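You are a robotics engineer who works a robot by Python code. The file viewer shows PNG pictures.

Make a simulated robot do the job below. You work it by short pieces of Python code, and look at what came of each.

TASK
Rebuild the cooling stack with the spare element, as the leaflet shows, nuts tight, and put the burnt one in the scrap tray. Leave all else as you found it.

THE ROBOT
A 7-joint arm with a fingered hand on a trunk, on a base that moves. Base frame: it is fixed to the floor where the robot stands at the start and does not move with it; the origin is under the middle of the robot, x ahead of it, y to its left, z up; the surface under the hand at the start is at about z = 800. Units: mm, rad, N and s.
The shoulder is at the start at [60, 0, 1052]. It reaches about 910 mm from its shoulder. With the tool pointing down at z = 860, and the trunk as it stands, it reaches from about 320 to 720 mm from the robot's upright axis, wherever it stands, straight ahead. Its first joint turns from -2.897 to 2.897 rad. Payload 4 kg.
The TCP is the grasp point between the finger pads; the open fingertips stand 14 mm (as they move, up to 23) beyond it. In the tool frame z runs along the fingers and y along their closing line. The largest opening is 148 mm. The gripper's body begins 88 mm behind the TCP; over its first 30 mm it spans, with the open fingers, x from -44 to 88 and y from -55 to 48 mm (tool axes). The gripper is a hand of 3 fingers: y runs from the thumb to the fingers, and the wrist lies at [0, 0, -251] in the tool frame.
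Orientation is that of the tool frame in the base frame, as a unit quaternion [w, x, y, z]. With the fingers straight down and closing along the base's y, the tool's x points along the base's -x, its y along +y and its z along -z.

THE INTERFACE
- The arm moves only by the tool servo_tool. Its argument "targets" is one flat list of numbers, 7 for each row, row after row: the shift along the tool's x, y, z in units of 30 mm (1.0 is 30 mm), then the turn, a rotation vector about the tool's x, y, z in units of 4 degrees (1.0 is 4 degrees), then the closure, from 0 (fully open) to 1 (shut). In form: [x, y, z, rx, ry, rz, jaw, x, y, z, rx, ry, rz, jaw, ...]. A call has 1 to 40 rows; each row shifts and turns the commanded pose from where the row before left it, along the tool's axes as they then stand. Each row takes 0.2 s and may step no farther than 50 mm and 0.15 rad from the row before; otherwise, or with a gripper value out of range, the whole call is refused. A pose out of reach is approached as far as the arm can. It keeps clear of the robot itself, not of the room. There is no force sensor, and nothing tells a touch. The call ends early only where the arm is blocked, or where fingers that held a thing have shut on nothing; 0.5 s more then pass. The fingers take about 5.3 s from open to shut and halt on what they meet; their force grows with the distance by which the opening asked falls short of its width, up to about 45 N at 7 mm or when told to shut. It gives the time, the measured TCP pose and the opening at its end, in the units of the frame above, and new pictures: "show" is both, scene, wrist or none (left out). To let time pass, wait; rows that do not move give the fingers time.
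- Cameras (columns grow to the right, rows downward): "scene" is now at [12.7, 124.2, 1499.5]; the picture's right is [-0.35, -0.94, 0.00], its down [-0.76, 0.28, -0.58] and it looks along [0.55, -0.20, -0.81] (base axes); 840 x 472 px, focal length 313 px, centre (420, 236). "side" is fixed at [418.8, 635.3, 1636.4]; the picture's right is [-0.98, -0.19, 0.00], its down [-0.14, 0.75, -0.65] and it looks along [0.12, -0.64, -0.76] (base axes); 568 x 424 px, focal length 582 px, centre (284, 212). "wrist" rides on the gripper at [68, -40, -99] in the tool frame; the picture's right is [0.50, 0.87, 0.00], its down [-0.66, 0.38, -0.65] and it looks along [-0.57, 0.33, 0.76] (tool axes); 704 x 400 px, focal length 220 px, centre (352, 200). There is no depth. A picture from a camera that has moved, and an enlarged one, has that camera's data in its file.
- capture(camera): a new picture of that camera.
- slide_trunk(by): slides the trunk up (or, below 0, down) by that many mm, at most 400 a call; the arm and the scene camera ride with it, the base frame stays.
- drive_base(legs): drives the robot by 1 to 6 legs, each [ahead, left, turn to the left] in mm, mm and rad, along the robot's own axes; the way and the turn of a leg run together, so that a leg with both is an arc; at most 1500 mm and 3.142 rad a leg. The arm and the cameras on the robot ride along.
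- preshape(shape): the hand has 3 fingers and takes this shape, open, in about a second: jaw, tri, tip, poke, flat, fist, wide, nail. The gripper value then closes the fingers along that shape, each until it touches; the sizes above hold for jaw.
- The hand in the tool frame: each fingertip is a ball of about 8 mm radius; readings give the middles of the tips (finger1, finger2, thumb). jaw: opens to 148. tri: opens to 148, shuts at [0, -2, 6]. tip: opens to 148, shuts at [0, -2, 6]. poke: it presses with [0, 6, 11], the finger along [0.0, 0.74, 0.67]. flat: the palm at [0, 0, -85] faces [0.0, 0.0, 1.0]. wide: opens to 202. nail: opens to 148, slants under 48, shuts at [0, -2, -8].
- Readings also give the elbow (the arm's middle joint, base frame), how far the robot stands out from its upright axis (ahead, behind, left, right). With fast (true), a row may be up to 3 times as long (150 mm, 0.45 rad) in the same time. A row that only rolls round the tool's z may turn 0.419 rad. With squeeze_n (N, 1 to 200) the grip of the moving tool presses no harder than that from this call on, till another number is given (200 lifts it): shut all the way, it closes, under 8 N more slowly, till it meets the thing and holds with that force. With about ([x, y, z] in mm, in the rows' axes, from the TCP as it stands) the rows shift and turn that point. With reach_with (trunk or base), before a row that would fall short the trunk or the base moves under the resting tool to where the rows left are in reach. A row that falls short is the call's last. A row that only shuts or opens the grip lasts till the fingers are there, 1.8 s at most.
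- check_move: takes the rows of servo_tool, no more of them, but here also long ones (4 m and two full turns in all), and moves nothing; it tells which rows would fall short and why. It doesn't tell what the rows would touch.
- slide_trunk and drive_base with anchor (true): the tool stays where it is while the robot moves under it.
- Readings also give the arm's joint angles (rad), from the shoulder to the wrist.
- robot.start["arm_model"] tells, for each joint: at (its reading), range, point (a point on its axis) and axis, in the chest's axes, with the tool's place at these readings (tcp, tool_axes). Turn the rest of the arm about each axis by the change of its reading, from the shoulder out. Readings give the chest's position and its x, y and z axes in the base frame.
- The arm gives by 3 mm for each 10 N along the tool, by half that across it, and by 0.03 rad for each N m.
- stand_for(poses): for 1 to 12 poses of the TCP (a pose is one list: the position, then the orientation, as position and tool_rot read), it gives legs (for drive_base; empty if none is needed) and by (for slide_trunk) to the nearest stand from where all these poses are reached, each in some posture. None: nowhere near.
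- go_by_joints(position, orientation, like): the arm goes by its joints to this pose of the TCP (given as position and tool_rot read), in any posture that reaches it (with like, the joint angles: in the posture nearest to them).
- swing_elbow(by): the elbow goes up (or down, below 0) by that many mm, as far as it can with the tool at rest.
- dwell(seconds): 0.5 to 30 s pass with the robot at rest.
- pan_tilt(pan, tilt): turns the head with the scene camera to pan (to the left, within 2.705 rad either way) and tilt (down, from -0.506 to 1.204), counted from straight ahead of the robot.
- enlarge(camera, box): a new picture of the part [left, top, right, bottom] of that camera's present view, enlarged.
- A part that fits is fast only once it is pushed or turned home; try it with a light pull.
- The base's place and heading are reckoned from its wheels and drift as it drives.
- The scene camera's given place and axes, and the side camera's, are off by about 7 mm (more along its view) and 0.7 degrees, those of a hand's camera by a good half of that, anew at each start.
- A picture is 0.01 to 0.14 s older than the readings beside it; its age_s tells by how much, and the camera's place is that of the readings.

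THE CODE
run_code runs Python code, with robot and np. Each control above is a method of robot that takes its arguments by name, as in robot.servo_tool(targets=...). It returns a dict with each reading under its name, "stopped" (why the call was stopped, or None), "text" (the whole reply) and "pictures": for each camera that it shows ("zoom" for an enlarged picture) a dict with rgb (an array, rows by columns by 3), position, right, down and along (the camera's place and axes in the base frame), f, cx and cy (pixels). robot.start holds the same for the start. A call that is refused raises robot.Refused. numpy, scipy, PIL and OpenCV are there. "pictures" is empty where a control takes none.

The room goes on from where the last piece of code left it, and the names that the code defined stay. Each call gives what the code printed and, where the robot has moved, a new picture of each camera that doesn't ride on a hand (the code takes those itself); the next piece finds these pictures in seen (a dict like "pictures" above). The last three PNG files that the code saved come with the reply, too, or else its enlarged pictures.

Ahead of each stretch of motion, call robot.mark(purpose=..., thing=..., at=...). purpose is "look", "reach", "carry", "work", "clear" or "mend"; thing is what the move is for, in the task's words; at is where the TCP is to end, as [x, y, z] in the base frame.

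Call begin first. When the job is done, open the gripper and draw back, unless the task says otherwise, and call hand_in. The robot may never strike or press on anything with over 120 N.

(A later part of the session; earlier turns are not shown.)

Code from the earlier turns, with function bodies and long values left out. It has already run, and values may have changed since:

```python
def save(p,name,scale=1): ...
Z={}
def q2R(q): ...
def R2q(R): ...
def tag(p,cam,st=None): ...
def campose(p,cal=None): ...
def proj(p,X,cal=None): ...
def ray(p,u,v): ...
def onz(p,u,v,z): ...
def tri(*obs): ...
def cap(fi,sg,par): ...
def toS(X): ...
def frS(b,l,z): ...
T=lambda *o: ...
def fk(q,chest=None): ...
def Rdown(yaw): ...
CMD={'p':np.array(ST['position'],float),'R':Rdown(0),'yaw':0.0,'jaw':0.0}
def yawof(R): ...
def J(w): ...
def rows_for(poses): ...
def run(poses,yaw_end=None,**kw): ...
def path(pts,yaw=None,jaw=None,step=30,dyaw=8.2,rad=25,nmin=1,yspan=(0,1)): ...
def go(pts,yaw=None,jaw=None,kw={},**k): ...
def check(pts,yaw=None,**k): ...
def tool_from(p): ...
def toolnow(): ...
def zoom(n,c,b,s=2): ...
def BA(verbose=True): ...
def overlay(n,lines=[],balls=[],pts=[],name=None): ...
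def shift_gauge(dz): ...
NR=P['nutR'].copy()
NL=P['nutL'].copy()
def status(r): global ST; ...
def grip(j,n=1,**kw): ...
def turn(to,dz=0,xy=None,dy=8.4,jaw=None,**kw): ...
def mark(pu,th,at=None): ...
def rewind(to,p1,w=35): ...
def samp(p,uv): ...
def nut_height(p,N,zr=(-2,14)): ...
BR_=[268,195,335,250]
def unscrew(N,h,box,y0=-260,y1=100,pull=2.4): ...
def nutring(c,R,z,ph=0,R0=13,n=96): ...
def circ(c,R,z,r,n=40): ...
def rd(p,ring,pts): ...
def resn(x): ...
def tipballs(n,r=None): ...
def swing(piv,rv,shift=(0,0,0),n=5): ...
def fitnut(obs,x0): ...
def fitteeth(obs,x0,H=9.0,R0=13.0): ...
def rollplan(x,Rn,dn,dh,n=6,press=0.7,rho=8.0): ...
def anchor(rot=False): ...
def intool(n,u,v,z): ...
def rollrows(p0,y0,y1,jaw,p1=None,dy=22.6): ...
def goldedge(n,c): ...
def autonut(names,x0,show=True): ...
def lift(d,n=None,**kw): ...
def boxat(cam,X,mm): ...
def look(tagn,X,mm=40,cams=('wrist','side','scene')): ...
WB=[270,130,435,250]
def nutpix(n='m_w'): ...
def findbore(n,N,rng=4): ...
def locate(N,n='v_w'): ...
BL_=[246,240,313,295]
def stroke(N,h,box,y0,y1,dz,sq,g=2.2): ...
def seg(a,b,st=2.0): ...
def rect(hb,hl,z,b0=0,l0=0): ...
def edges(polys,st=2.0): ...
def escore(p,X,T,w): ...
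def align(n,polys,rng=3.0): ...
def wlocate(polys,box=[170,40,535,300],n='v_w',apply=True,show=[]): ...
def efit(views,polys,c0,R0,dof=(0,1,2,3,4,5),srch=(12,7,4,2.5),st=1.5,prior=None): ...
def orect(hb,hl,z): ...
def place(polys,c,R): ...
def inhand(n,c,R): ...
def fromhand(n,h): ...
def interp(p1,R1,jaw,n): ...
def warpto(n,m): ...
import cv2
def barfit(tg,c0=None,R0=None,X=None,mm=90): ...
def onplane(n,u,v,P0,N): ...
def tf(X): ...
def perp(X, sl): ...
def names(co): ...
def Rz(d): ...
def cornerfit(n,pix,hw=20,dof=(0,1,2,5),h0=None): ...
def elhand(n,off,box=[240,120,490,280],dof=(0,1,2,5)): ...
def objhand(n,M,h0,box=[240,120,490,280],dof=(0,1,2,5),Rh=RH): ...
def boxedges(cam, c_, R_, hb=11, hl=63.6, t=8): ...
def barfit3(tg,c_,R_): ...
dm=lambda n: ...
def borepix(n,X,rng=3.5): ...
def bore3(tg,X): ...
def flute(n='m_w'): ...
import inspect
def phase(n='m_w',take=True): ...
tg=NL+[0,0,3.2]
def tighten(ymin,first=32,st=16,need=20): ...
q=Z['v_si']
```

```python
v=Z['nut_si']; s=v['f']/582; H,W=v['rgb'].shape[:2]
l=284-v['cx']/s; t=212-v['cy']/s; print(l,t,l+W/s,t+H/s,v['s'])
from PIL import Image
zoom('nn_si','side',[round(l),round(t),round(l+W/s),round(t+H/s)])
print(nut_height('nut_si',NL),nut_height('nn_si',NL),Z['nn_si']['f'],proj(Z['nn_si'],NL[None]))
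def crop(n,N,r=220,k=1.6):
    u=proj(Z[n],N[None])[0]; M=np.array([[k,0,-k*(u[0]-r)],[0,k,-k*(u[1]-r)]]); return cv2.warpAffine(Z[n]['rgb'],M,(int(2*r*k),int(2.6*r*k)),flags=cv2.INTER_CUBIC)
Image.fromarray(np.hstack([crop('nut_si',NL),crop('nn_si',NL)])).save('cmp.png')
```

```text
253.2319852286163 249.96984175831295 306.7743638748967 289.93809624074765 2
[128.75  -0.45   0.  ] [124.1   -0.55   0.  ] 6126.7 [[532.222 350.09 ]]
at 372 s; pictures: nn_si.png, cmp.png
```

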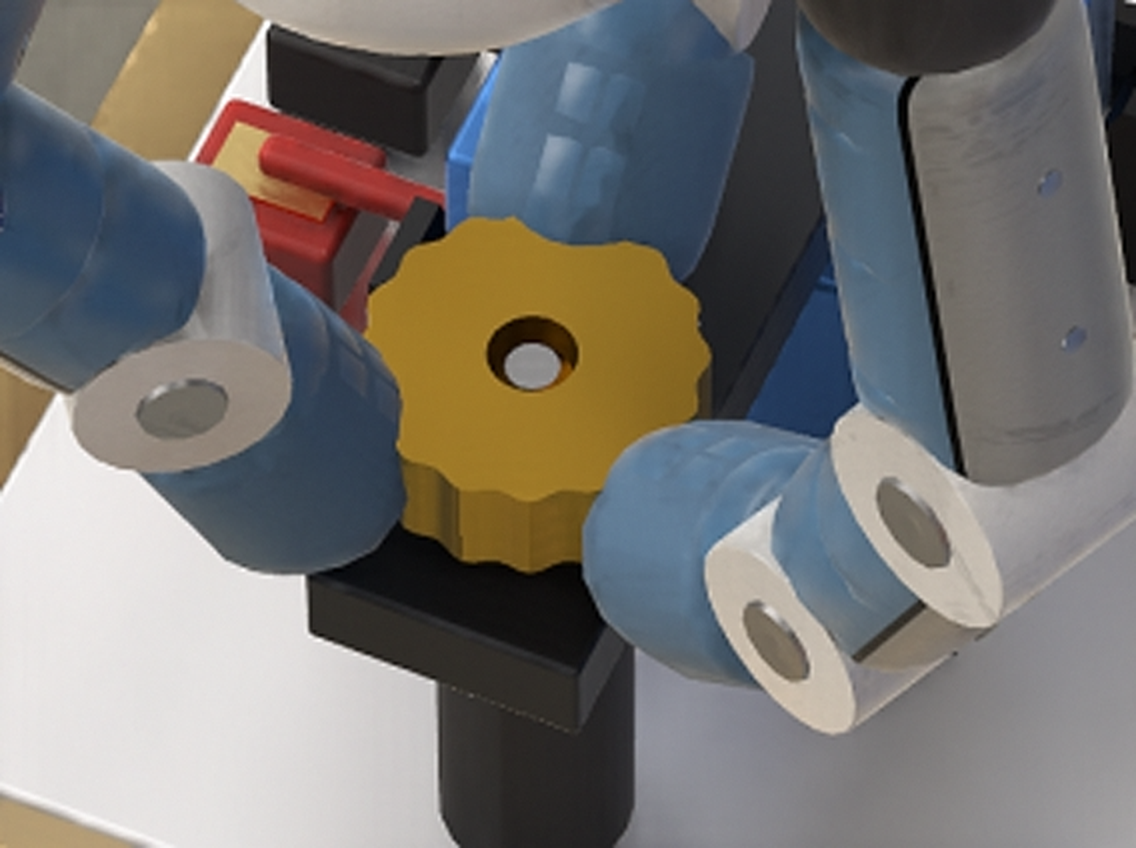

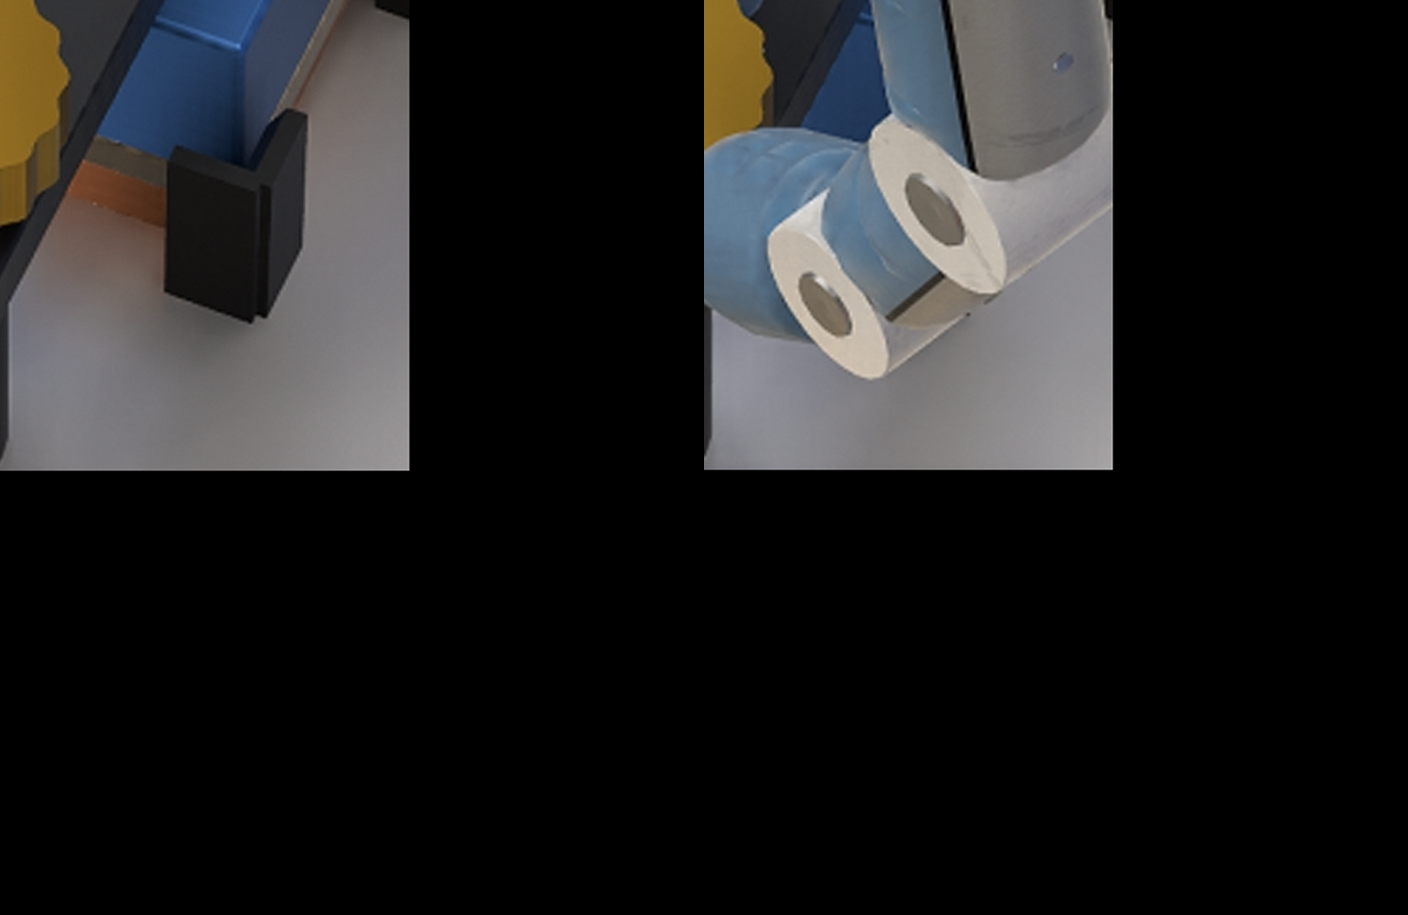

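```python
tg=NL+[0,0,3.1]
rewind(-168,tg); locate(NL+[0,0,-0.1]); print('open',phase())
tg=NL+[0,0,2.6]
run([(tg,CMD['R'],1),(tg,CMD['R'],1)],squeeze_n=25)
tighten(-250,first=16,need=24)
```

```text
t 374.8 pos [523.4 122.  903.3] err [-0.1  0.4 -1.7] roterr [-0.02 -0.3   0.42] w 36.5 tip r [25.9 25.9 26.1] z [6.  5.1 5.9] q7 1.541 stop None
  seen: score 96 hand [523.3 122.1 904.1] corr [-0.2  0.5 -0.9]
open (np.float64(3.5), 56, 1.015)
t 376.4 pos [523.  122.5 903.5] err [-0.5  0.9 -1. ] roterr [-0.02 -0.22  0.21] w 22.2 tip r [16.2 16.7 18.2] z [5.  5.5 5. ] q7 1.543 stop None
t 377.3 pos [523.6 120.5 903. ] err [ 0.1 -1.1 -1.5] roterr [-0.03 -0.33  0.19] w 21.5 tip r [16.4 16.3 18.2] z [4.8 5.4 5. ] q7 1.789 stop None
   yaw -184 phase (np.float64(10.0), 45, 1.015) lag 15.5 total 15.5
t 378.2 pos [524.1 122.  903.4] err [ 0.6  0.4 -1.1] roterr [-0.03 -0.08  0.32] w 22.0 tip r [16.  16.3 16.3] z [4.5 5.1 4.5] q7 2.033 stop None
   yaw -200 phase (np.float64(7.0), 42, 1.015) lag 3.0 total 18.5
t 379.0 pos [523.8 120.3 903.7] err [ 0.3 -1.3 -0.7] roterr [ 0.03 -0.19  0.69] w 22.0 tip r [16.  16.3 16.3] z [4.5 5.1 4.5] q7 2.276 stop None
   yaw -216 phase (np.float64(7.0), 48, 1.015) lag 0.0 total 18.5
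t 379.9 pos [524.6 119.4 904.4] err [ 1.1 -2.2 -0. ] roterr [-0.11 -0.24  0.43] w 22.0 tip r [15.6 16.3 16.3] z [4.4 5.1 4.5] q7 2.524 stop None
   yaw -232 phase (np.float64(3.0), 45, 1.015) lag 4.0 total 22.5
t 380.7 pos [526.1 126.1 903. ] err [ 2.6  4.5 -1.5] roterr [ 0.13 -0.48  0.46] w 17.2 tip r [14.  13.2 12.9] z [-9.5 -4.   3.6] q7 2.772 stop None
   yaw -248 phase (np.float64(14.5), 11, 1.015) lag 11.0 total 33.5
at 381 s; pictures: scene, side, v_w.png, m_w.png
```

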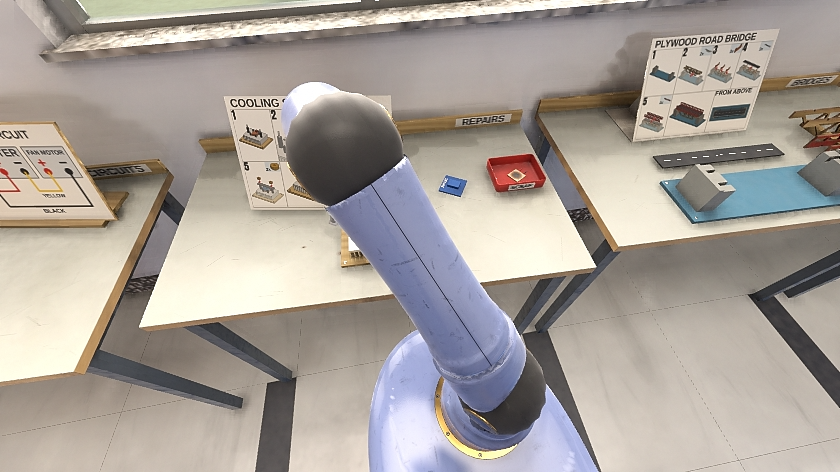

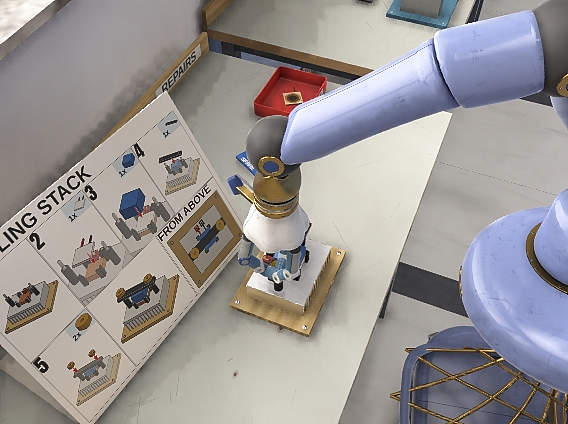

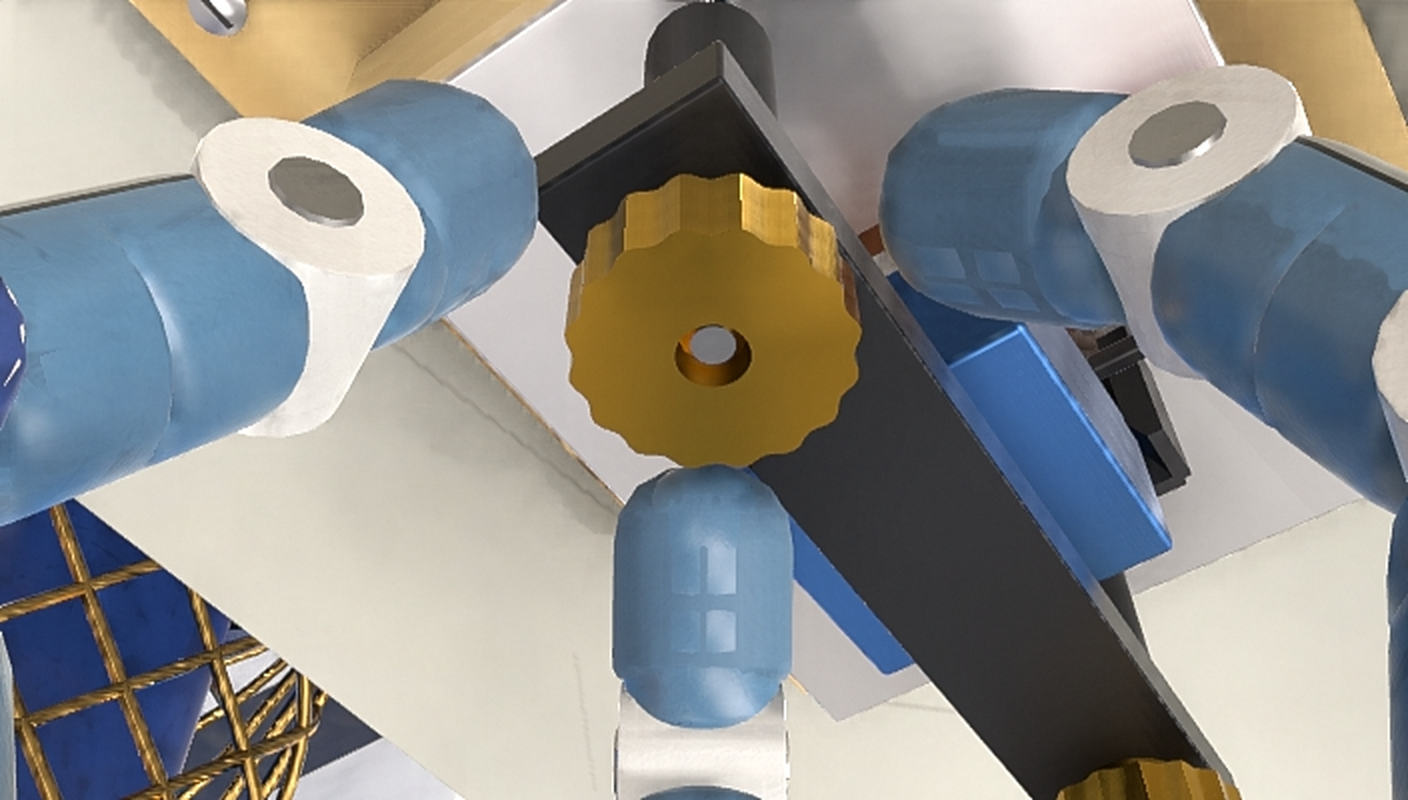

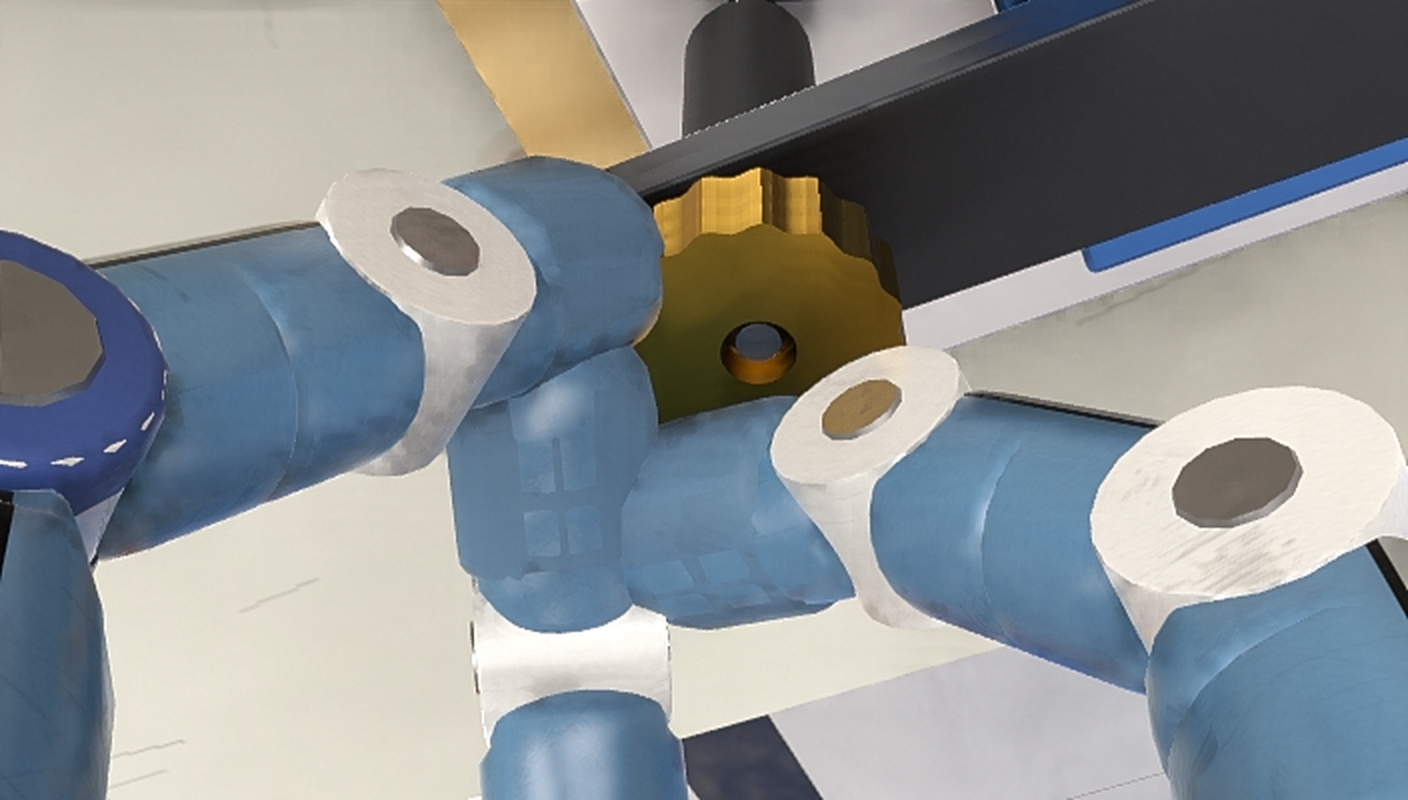

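```python
p0=CMD['p'].copy(); tg=np.array([p0[0],p0[1],924.0])
mark('clear','left nut',tg)
run([(p0,CMD['R'],J(36))]+[(p0+(tg-p0)*k/4,CMD['R'],J(36)) for k in range(1,5)])
zoom('nn_si','side',[253,250,307,290]); print(nut_height('nut_si',NL),nut_height('nn_si',NL))
print(nut_height(zoom('v_si','side',BL_),NL))
def crop(n,N,r=220,k=1.6):
    s=Z[n]['s']; u=proj(Z[n],N[None])[0]; M=np.array([[k*s,0,-k*(u[0]-r)],[0,k*s,-k*(u[1]-r)]]); return cv2.warpAffine(Z[n]['rgb'],M,(int(2*r*k),int(2.9*r*k)),flags=cv2.INTER_CUBIC)
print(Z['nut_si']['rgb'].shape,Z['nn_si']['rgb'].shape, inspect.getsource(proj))
```

```text
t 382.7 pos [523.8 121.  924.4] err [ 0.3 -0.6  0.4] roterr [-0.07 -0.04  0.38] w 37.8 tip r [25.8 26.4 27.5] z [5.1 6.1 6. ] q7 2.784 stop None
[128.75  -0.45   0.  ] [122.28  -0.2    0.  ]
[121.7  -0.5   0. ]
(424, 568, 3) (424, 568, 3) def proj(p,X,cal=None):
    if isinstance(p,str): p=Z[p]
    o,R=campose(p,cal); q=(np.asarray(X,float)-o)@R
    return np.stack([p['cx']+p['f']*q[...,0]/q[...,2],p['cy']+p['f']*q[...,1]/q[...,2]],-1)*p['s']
at 383 s; pictures: scene, side, nn_si.png, v_si.png
```

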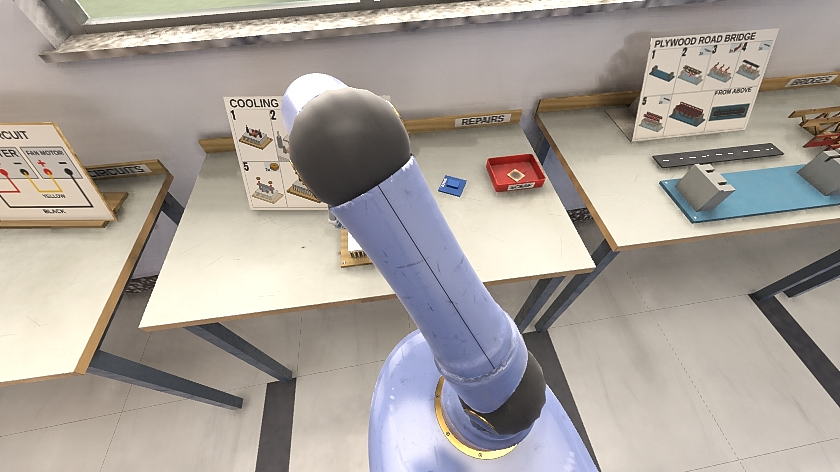

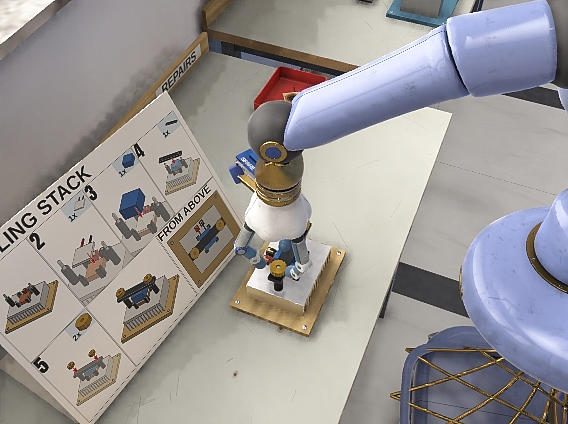

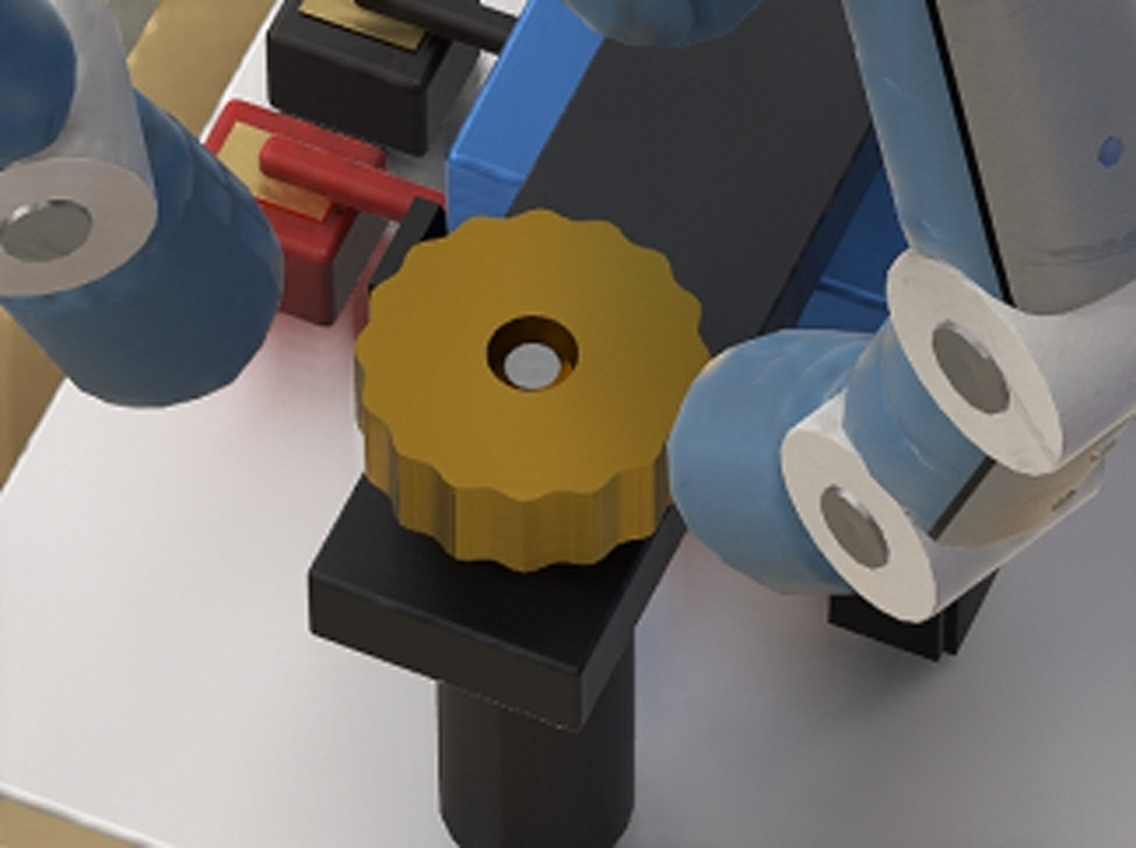

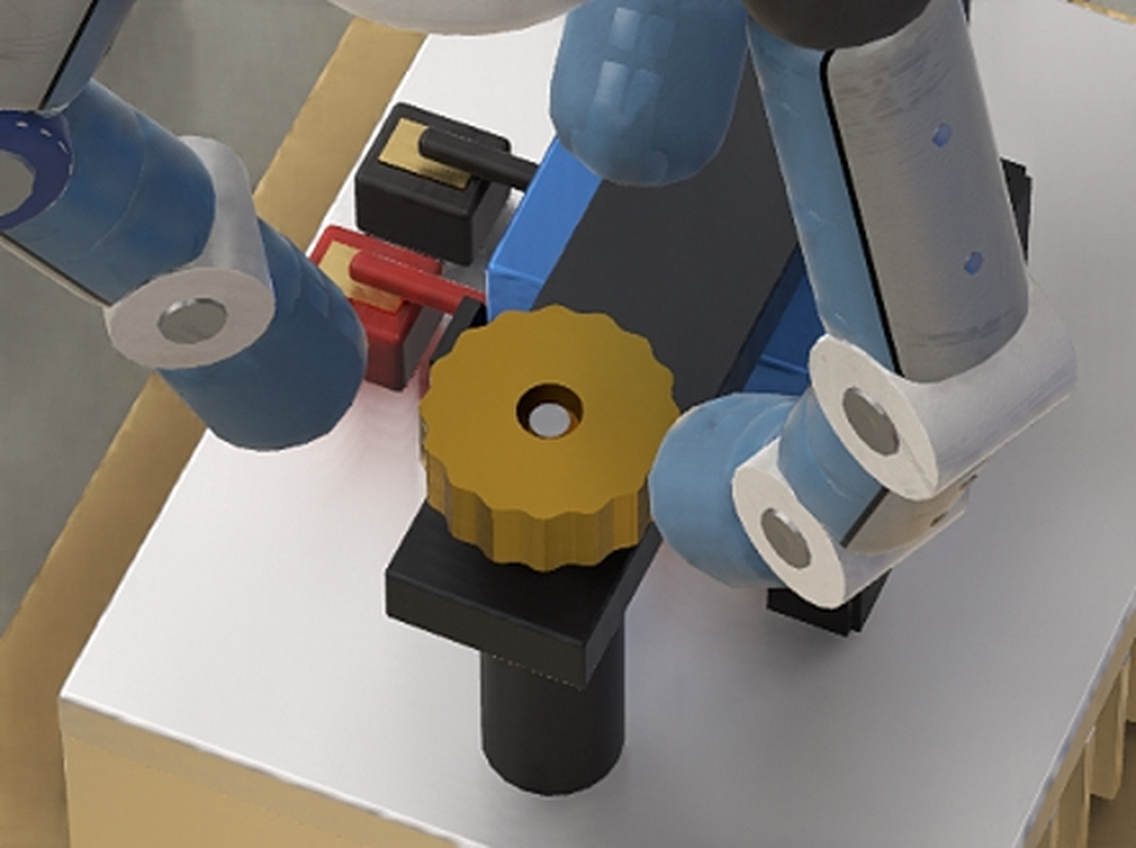

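```python
def rect(n,N,half=20,res=0.05):
    p=Z[n]; o,R=campose(p,None); g=np.arange(-half,half,res); U,V=np.meshgrid(g,np.arange(-half,half*1.6,res))
    X=N+U[...,None]*R[:,0]+V[...,None]*R[:,1]; uv=(proj(p,X)/p['s']-0.5).astype(np.float32)
    return cv2.remap(p['rgb'].astype(np.float32),uv[...,0],uv[...,1],cv2.INTER_CUBIC)
def avgzoom(n,cam,box,k=6):
    a=np.mean([robot.enlarge(camera=cam,box=box)['pictures']['zoom']['rgb'].astype(np.float32) for _ in range(k)],0)
    q=zoom(n,cam,box); q['rgb']=np.clip(a+0.5,0,255).astype(np.uint8); return q
avgzoom('nn_si','side',[253,250,307,290])
A_=rect('nut_si',NL); B_=rect('nn_si',NL)
Image.fromarray(np.clip(np.hstack([A_,B_]),0,255).astype(np.uint8)).save('cmp.png')
def prof(I,x0=385,x1=415): return I[:,x0:x1].mean(1)
for I in (A_,B_):
    p=prof(I); out=[]
    for ch,(a,b) in [(0,(335,370)),(2,(375,405)),(2,(440,475))]:
        s=p[a:b,ch]; m=(s[:4].mean()+s[-4:].mean())/2; i=np.where(np.diff(np.sign(s-m))!=0)[0][0]; out.append(round((a+i+(m-s[i])/(s[i+1]-s[i])-400)*0.05,3))
    print('bore far rim, stud far edge, bore near rim (mm down in the picture)',out)
```

```text
bore far rim, stud far edge, bore near rim (mm down in the picture) [np.float64(-2.477), np.float64(-0.458), np.float64(2.797)]
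bore far rim, stud far edge, bore near rim (mm down in the picture) [np.float64(-2.484), np.float64(-0.475), np.float64(2.781)]
at 383 s; pictures: nn_si.png, cmp.png
```

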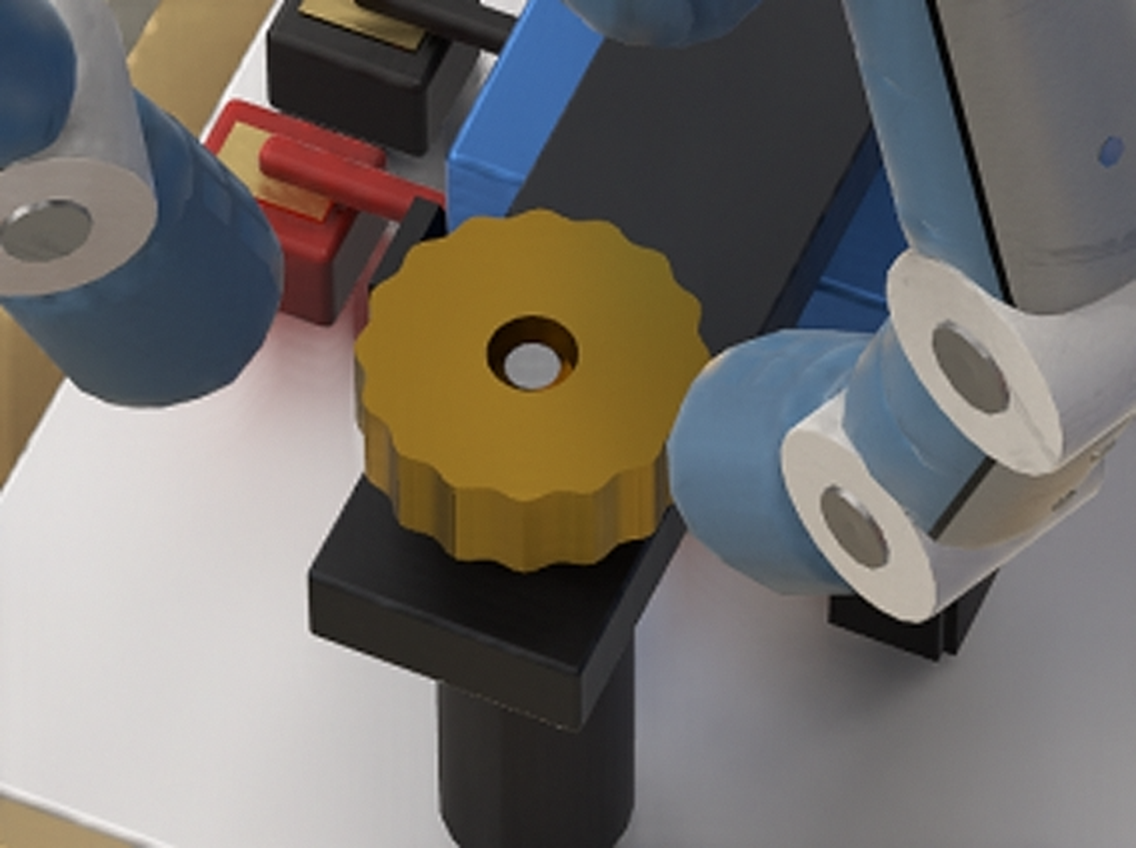

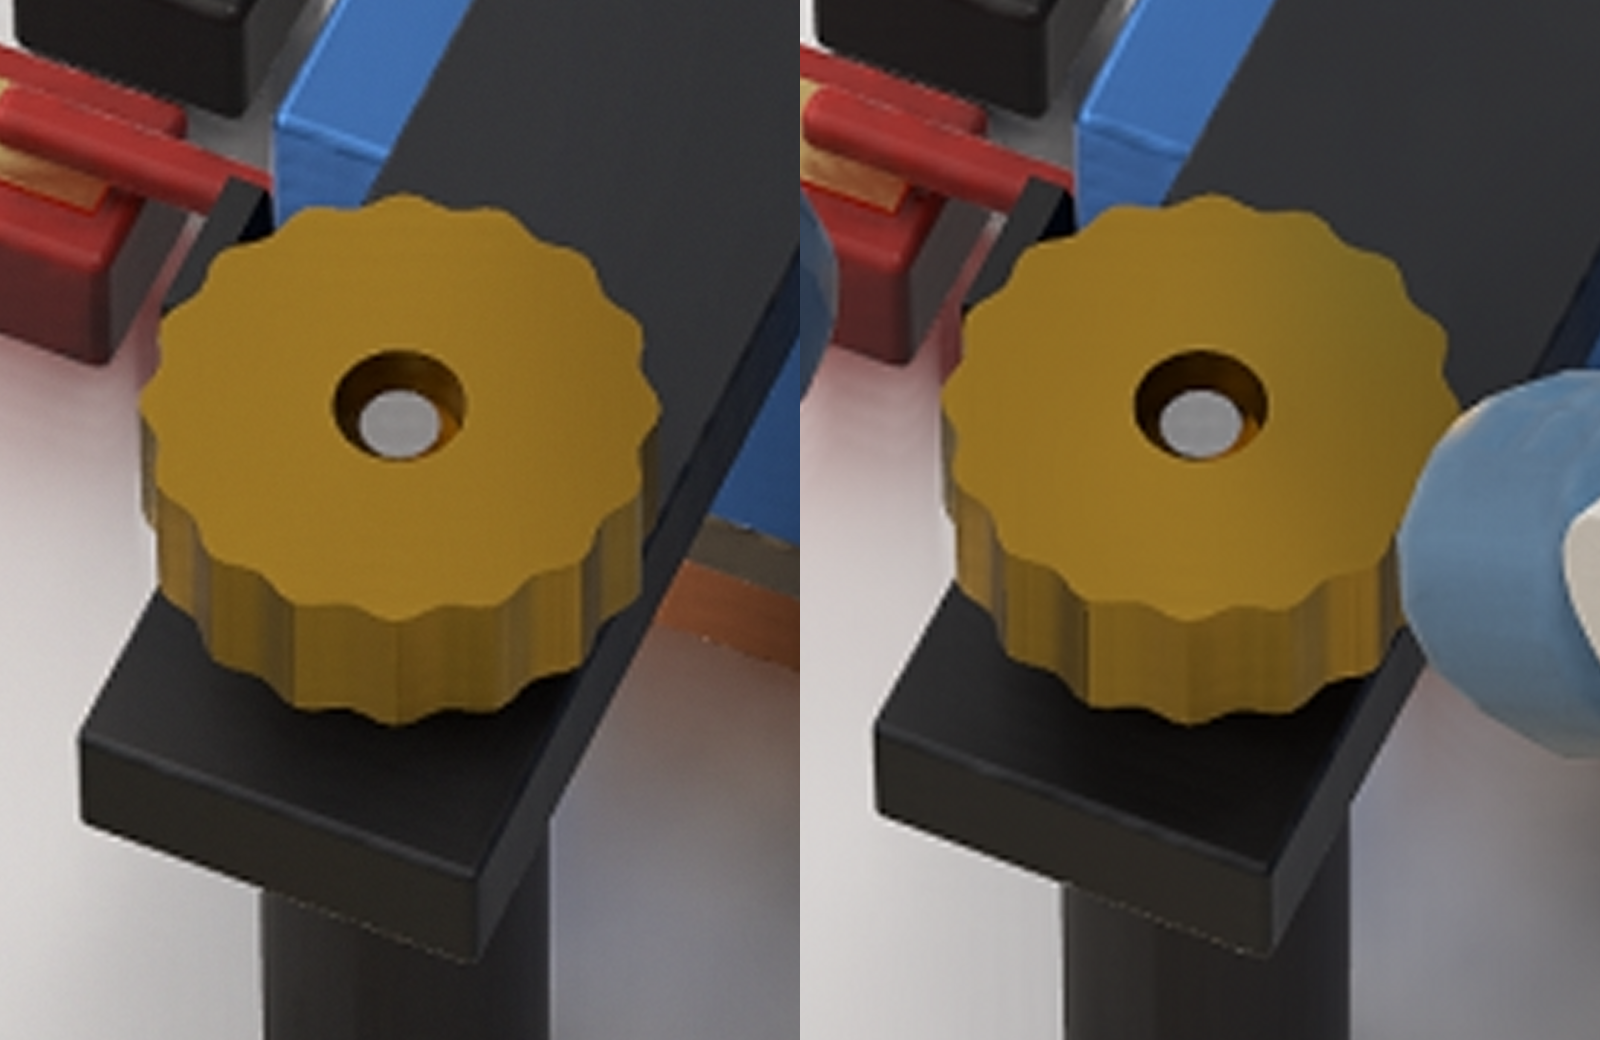

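```python
for k,v in Z.items():
    if v.get('tcp') is not None and v['tcp'][2]>1000:
        w=proj(v,NR[None])[0]/v['s']; H,W=v['rgb'].shape[:2]
        if 0<w[0]<W and 0<w[1]<H: print(k,v['cam'],round(v['f']),w.round())
```

```text
stack_sc scene 2051 [514. 101.]
stack_si side 1703 [319.  65.]
top_sc scene 2272 [524.  75.]
top_si side 2744 [340.  58.]
top_w wrist 764 [300. 270.]
all_si side 1803 [324.  53.]
hand_sc scene 1343 [ 95. 323.]
hand_w wrist 322 [352. 218.]
leaf_sc scene 1094 [697. 456.]
leafall_si side 718 [372. 175.]
at 383 s; pictures: none, as the robot has not moved
```

```python
tg=NR+[0,0,3.5]
mark('reach','right nut',tg)
go([[NR[0],NR[1],928],tg+[0,0,0.3]],-120,J(38),rad=14,yspan=(0,1))
locate(NR+[0,0,1.05]); print(phase('v_w',False), nut_height(zoom('v_si','side',BR_),NR))
```

```text
t 386.5 pos [501.3  28.  904.5] err [-1.1  0.1 -1.1] roterr [ 0.04 -0.34  0.09] w 38.2 tip r [27.2 27.3 27.5] z [6.3 5.6 6. ] q7 0.562 stop None
  seen: score 112 hand [501.4  27.5 905.3] corr [-1.  -0.4 -0.2]
(np.float64(5.5), 83, 1.015) [72.51  0.7   0.2 ]
at 387 s; pictures: scene, side, v_w.png, v_si.png
```

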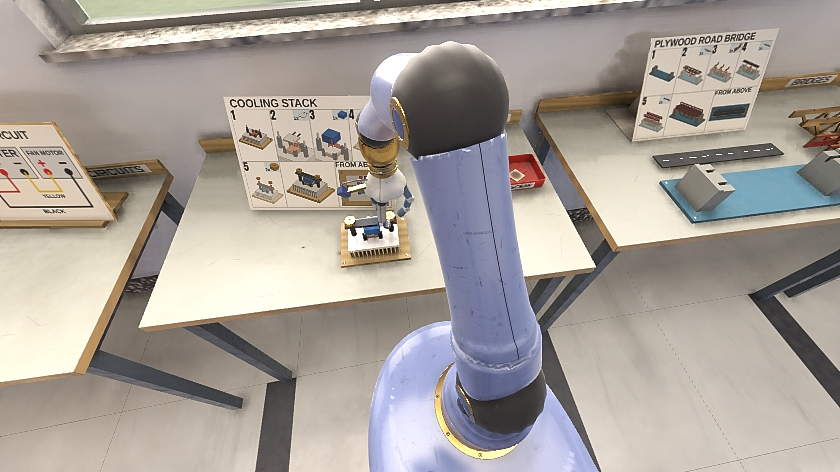

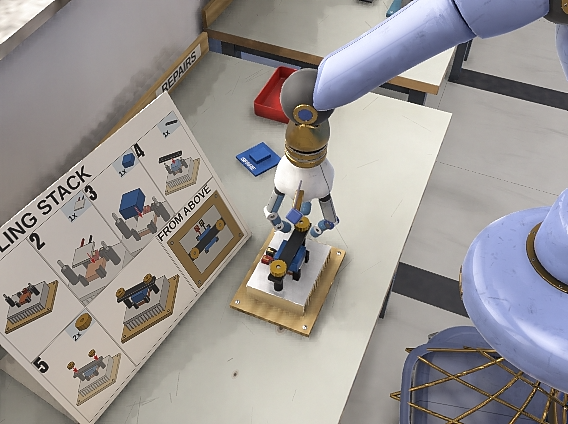

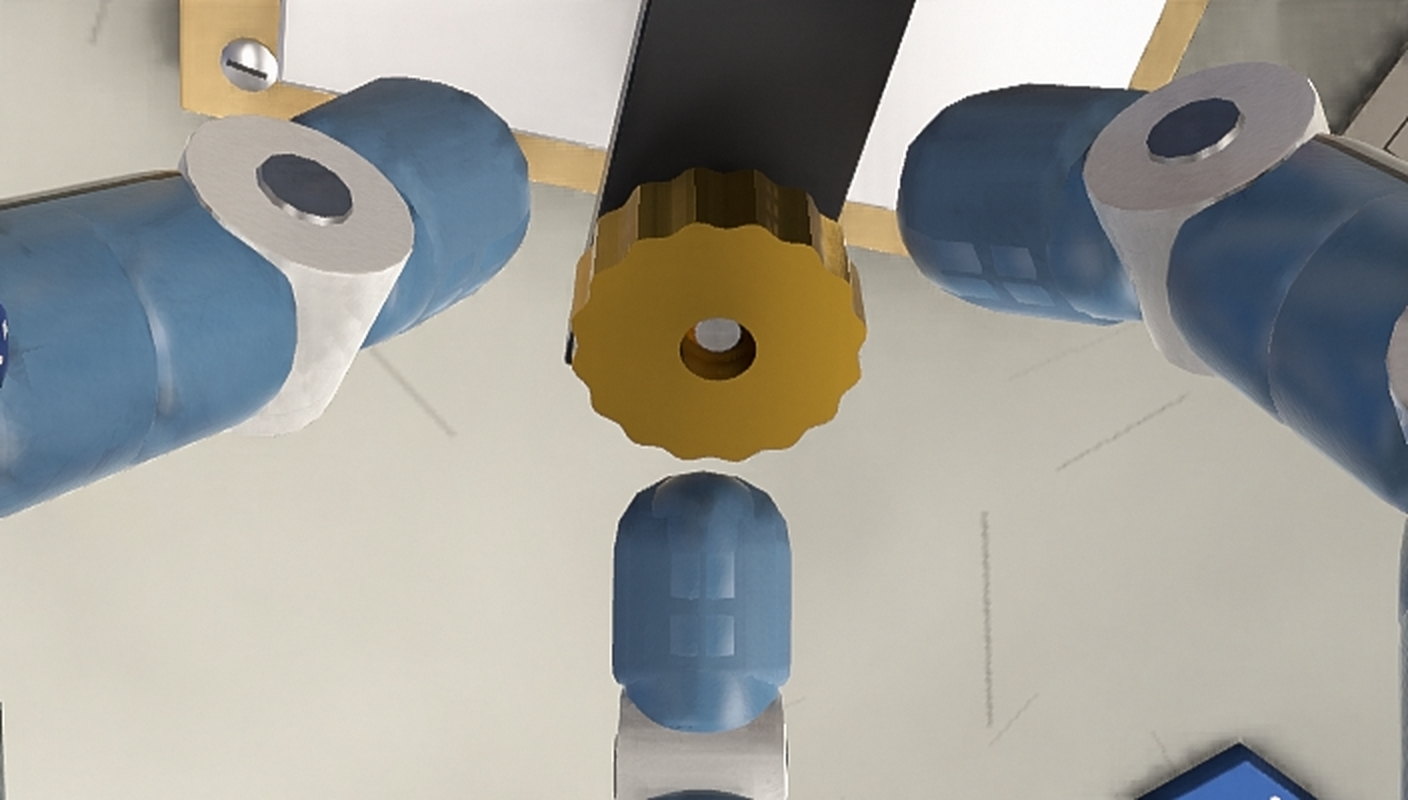

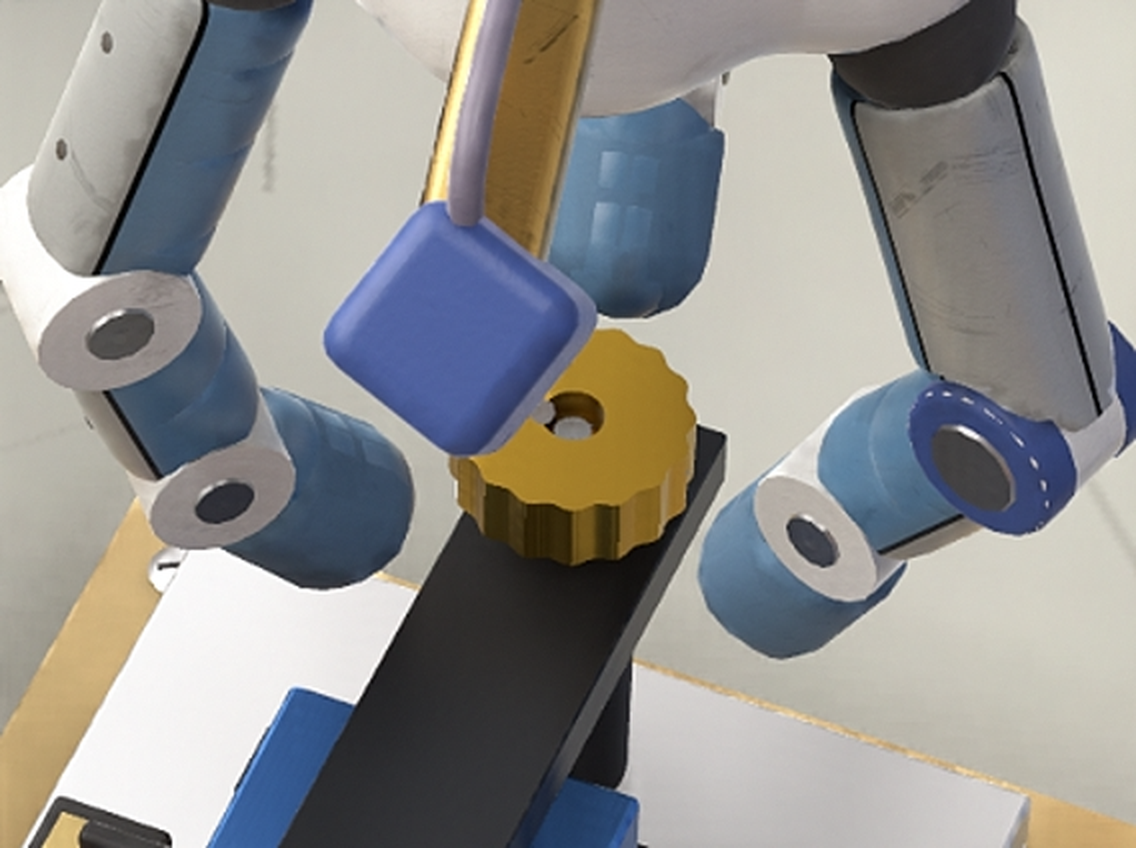

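```python
tg=NR+[0,0,3.5]
mark('work','right nut',NR+[0,0,2.7])
run([(tg,CMD['R'],1),(tg,CMD['R'],1)],squeeze_n=14)
run(rollrows(tg,-120,-255,1,tg+[0,0,-0.35]),-255); print(nut_height(zoom('v_si','side',BR_),NR))
tg=NR+[0,0,3.2]
rewind(58,tg); locate(NR+[0,0,0.7])
run([(tg,CMD['R'],1),(tg,CMD['R'],1)],squeeze_n=25); print('grip',phase())
run(rollrows(tg,58,-166,1,tg+[0,0,-0.55]),-166); print(phase())
```

```text
t 387.4 pos [503.1  28.1 905. ] err [ 0.7  0.2 -0.3] roterr [-0.1  -0.34 -0.05] w 18.8 tip r [19.2 18.  19.3] z [7.2 6.6 6.9] q7 0.562 stop None
t 389.3 pos [502.7  28.5 903.7] err [ 0.3  0.6 -1.2] roterr [ 0.03 -0.23 -0.43] w 21.2 tip r [17.1 17.1 17.9] z [6.1 6.6 5. ] q7 2.684 stop None
[124.19   0.35   0.  ]
t 393.6 pos [502.9  28.3 905. ] err [0.5 0.4 0.1] roterr [-0.12 -0.11  0.44] w 35.0 tip r [25.  26.  24.7] z [6.1 6.4 5.7] q7 -2.199 stop None
  seen: score 105 hand [503.5  27.4 904.5] corr [ 1.1 -0.5 -0.5]
t 394.4 pos [501.6  28.7 905.1] err [-0.8  0.7  0.1] roterr [-0.07 -0.2   0.24] w 19.1 tip r [19.4 19.1 19.2] z [6.6 7.8 6.4] q7 -2.194 stop None
grip (np.float64(1.0), 68, 1.015)
t 397.0 pos [502.8  29.  903.3] err [ 0.4  1.1 -1.1] roterr [-0.15 -0.15  0.16] w 21.0 tip r [17.4 15.9 16.7] z [4.3 4.7 5.3] q7 1.3 stop None
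(np.float64(20.0), 47, 1.015)
at 397 s; pictures: scene, side, v_si.png, v_w.png, m_w.png
```

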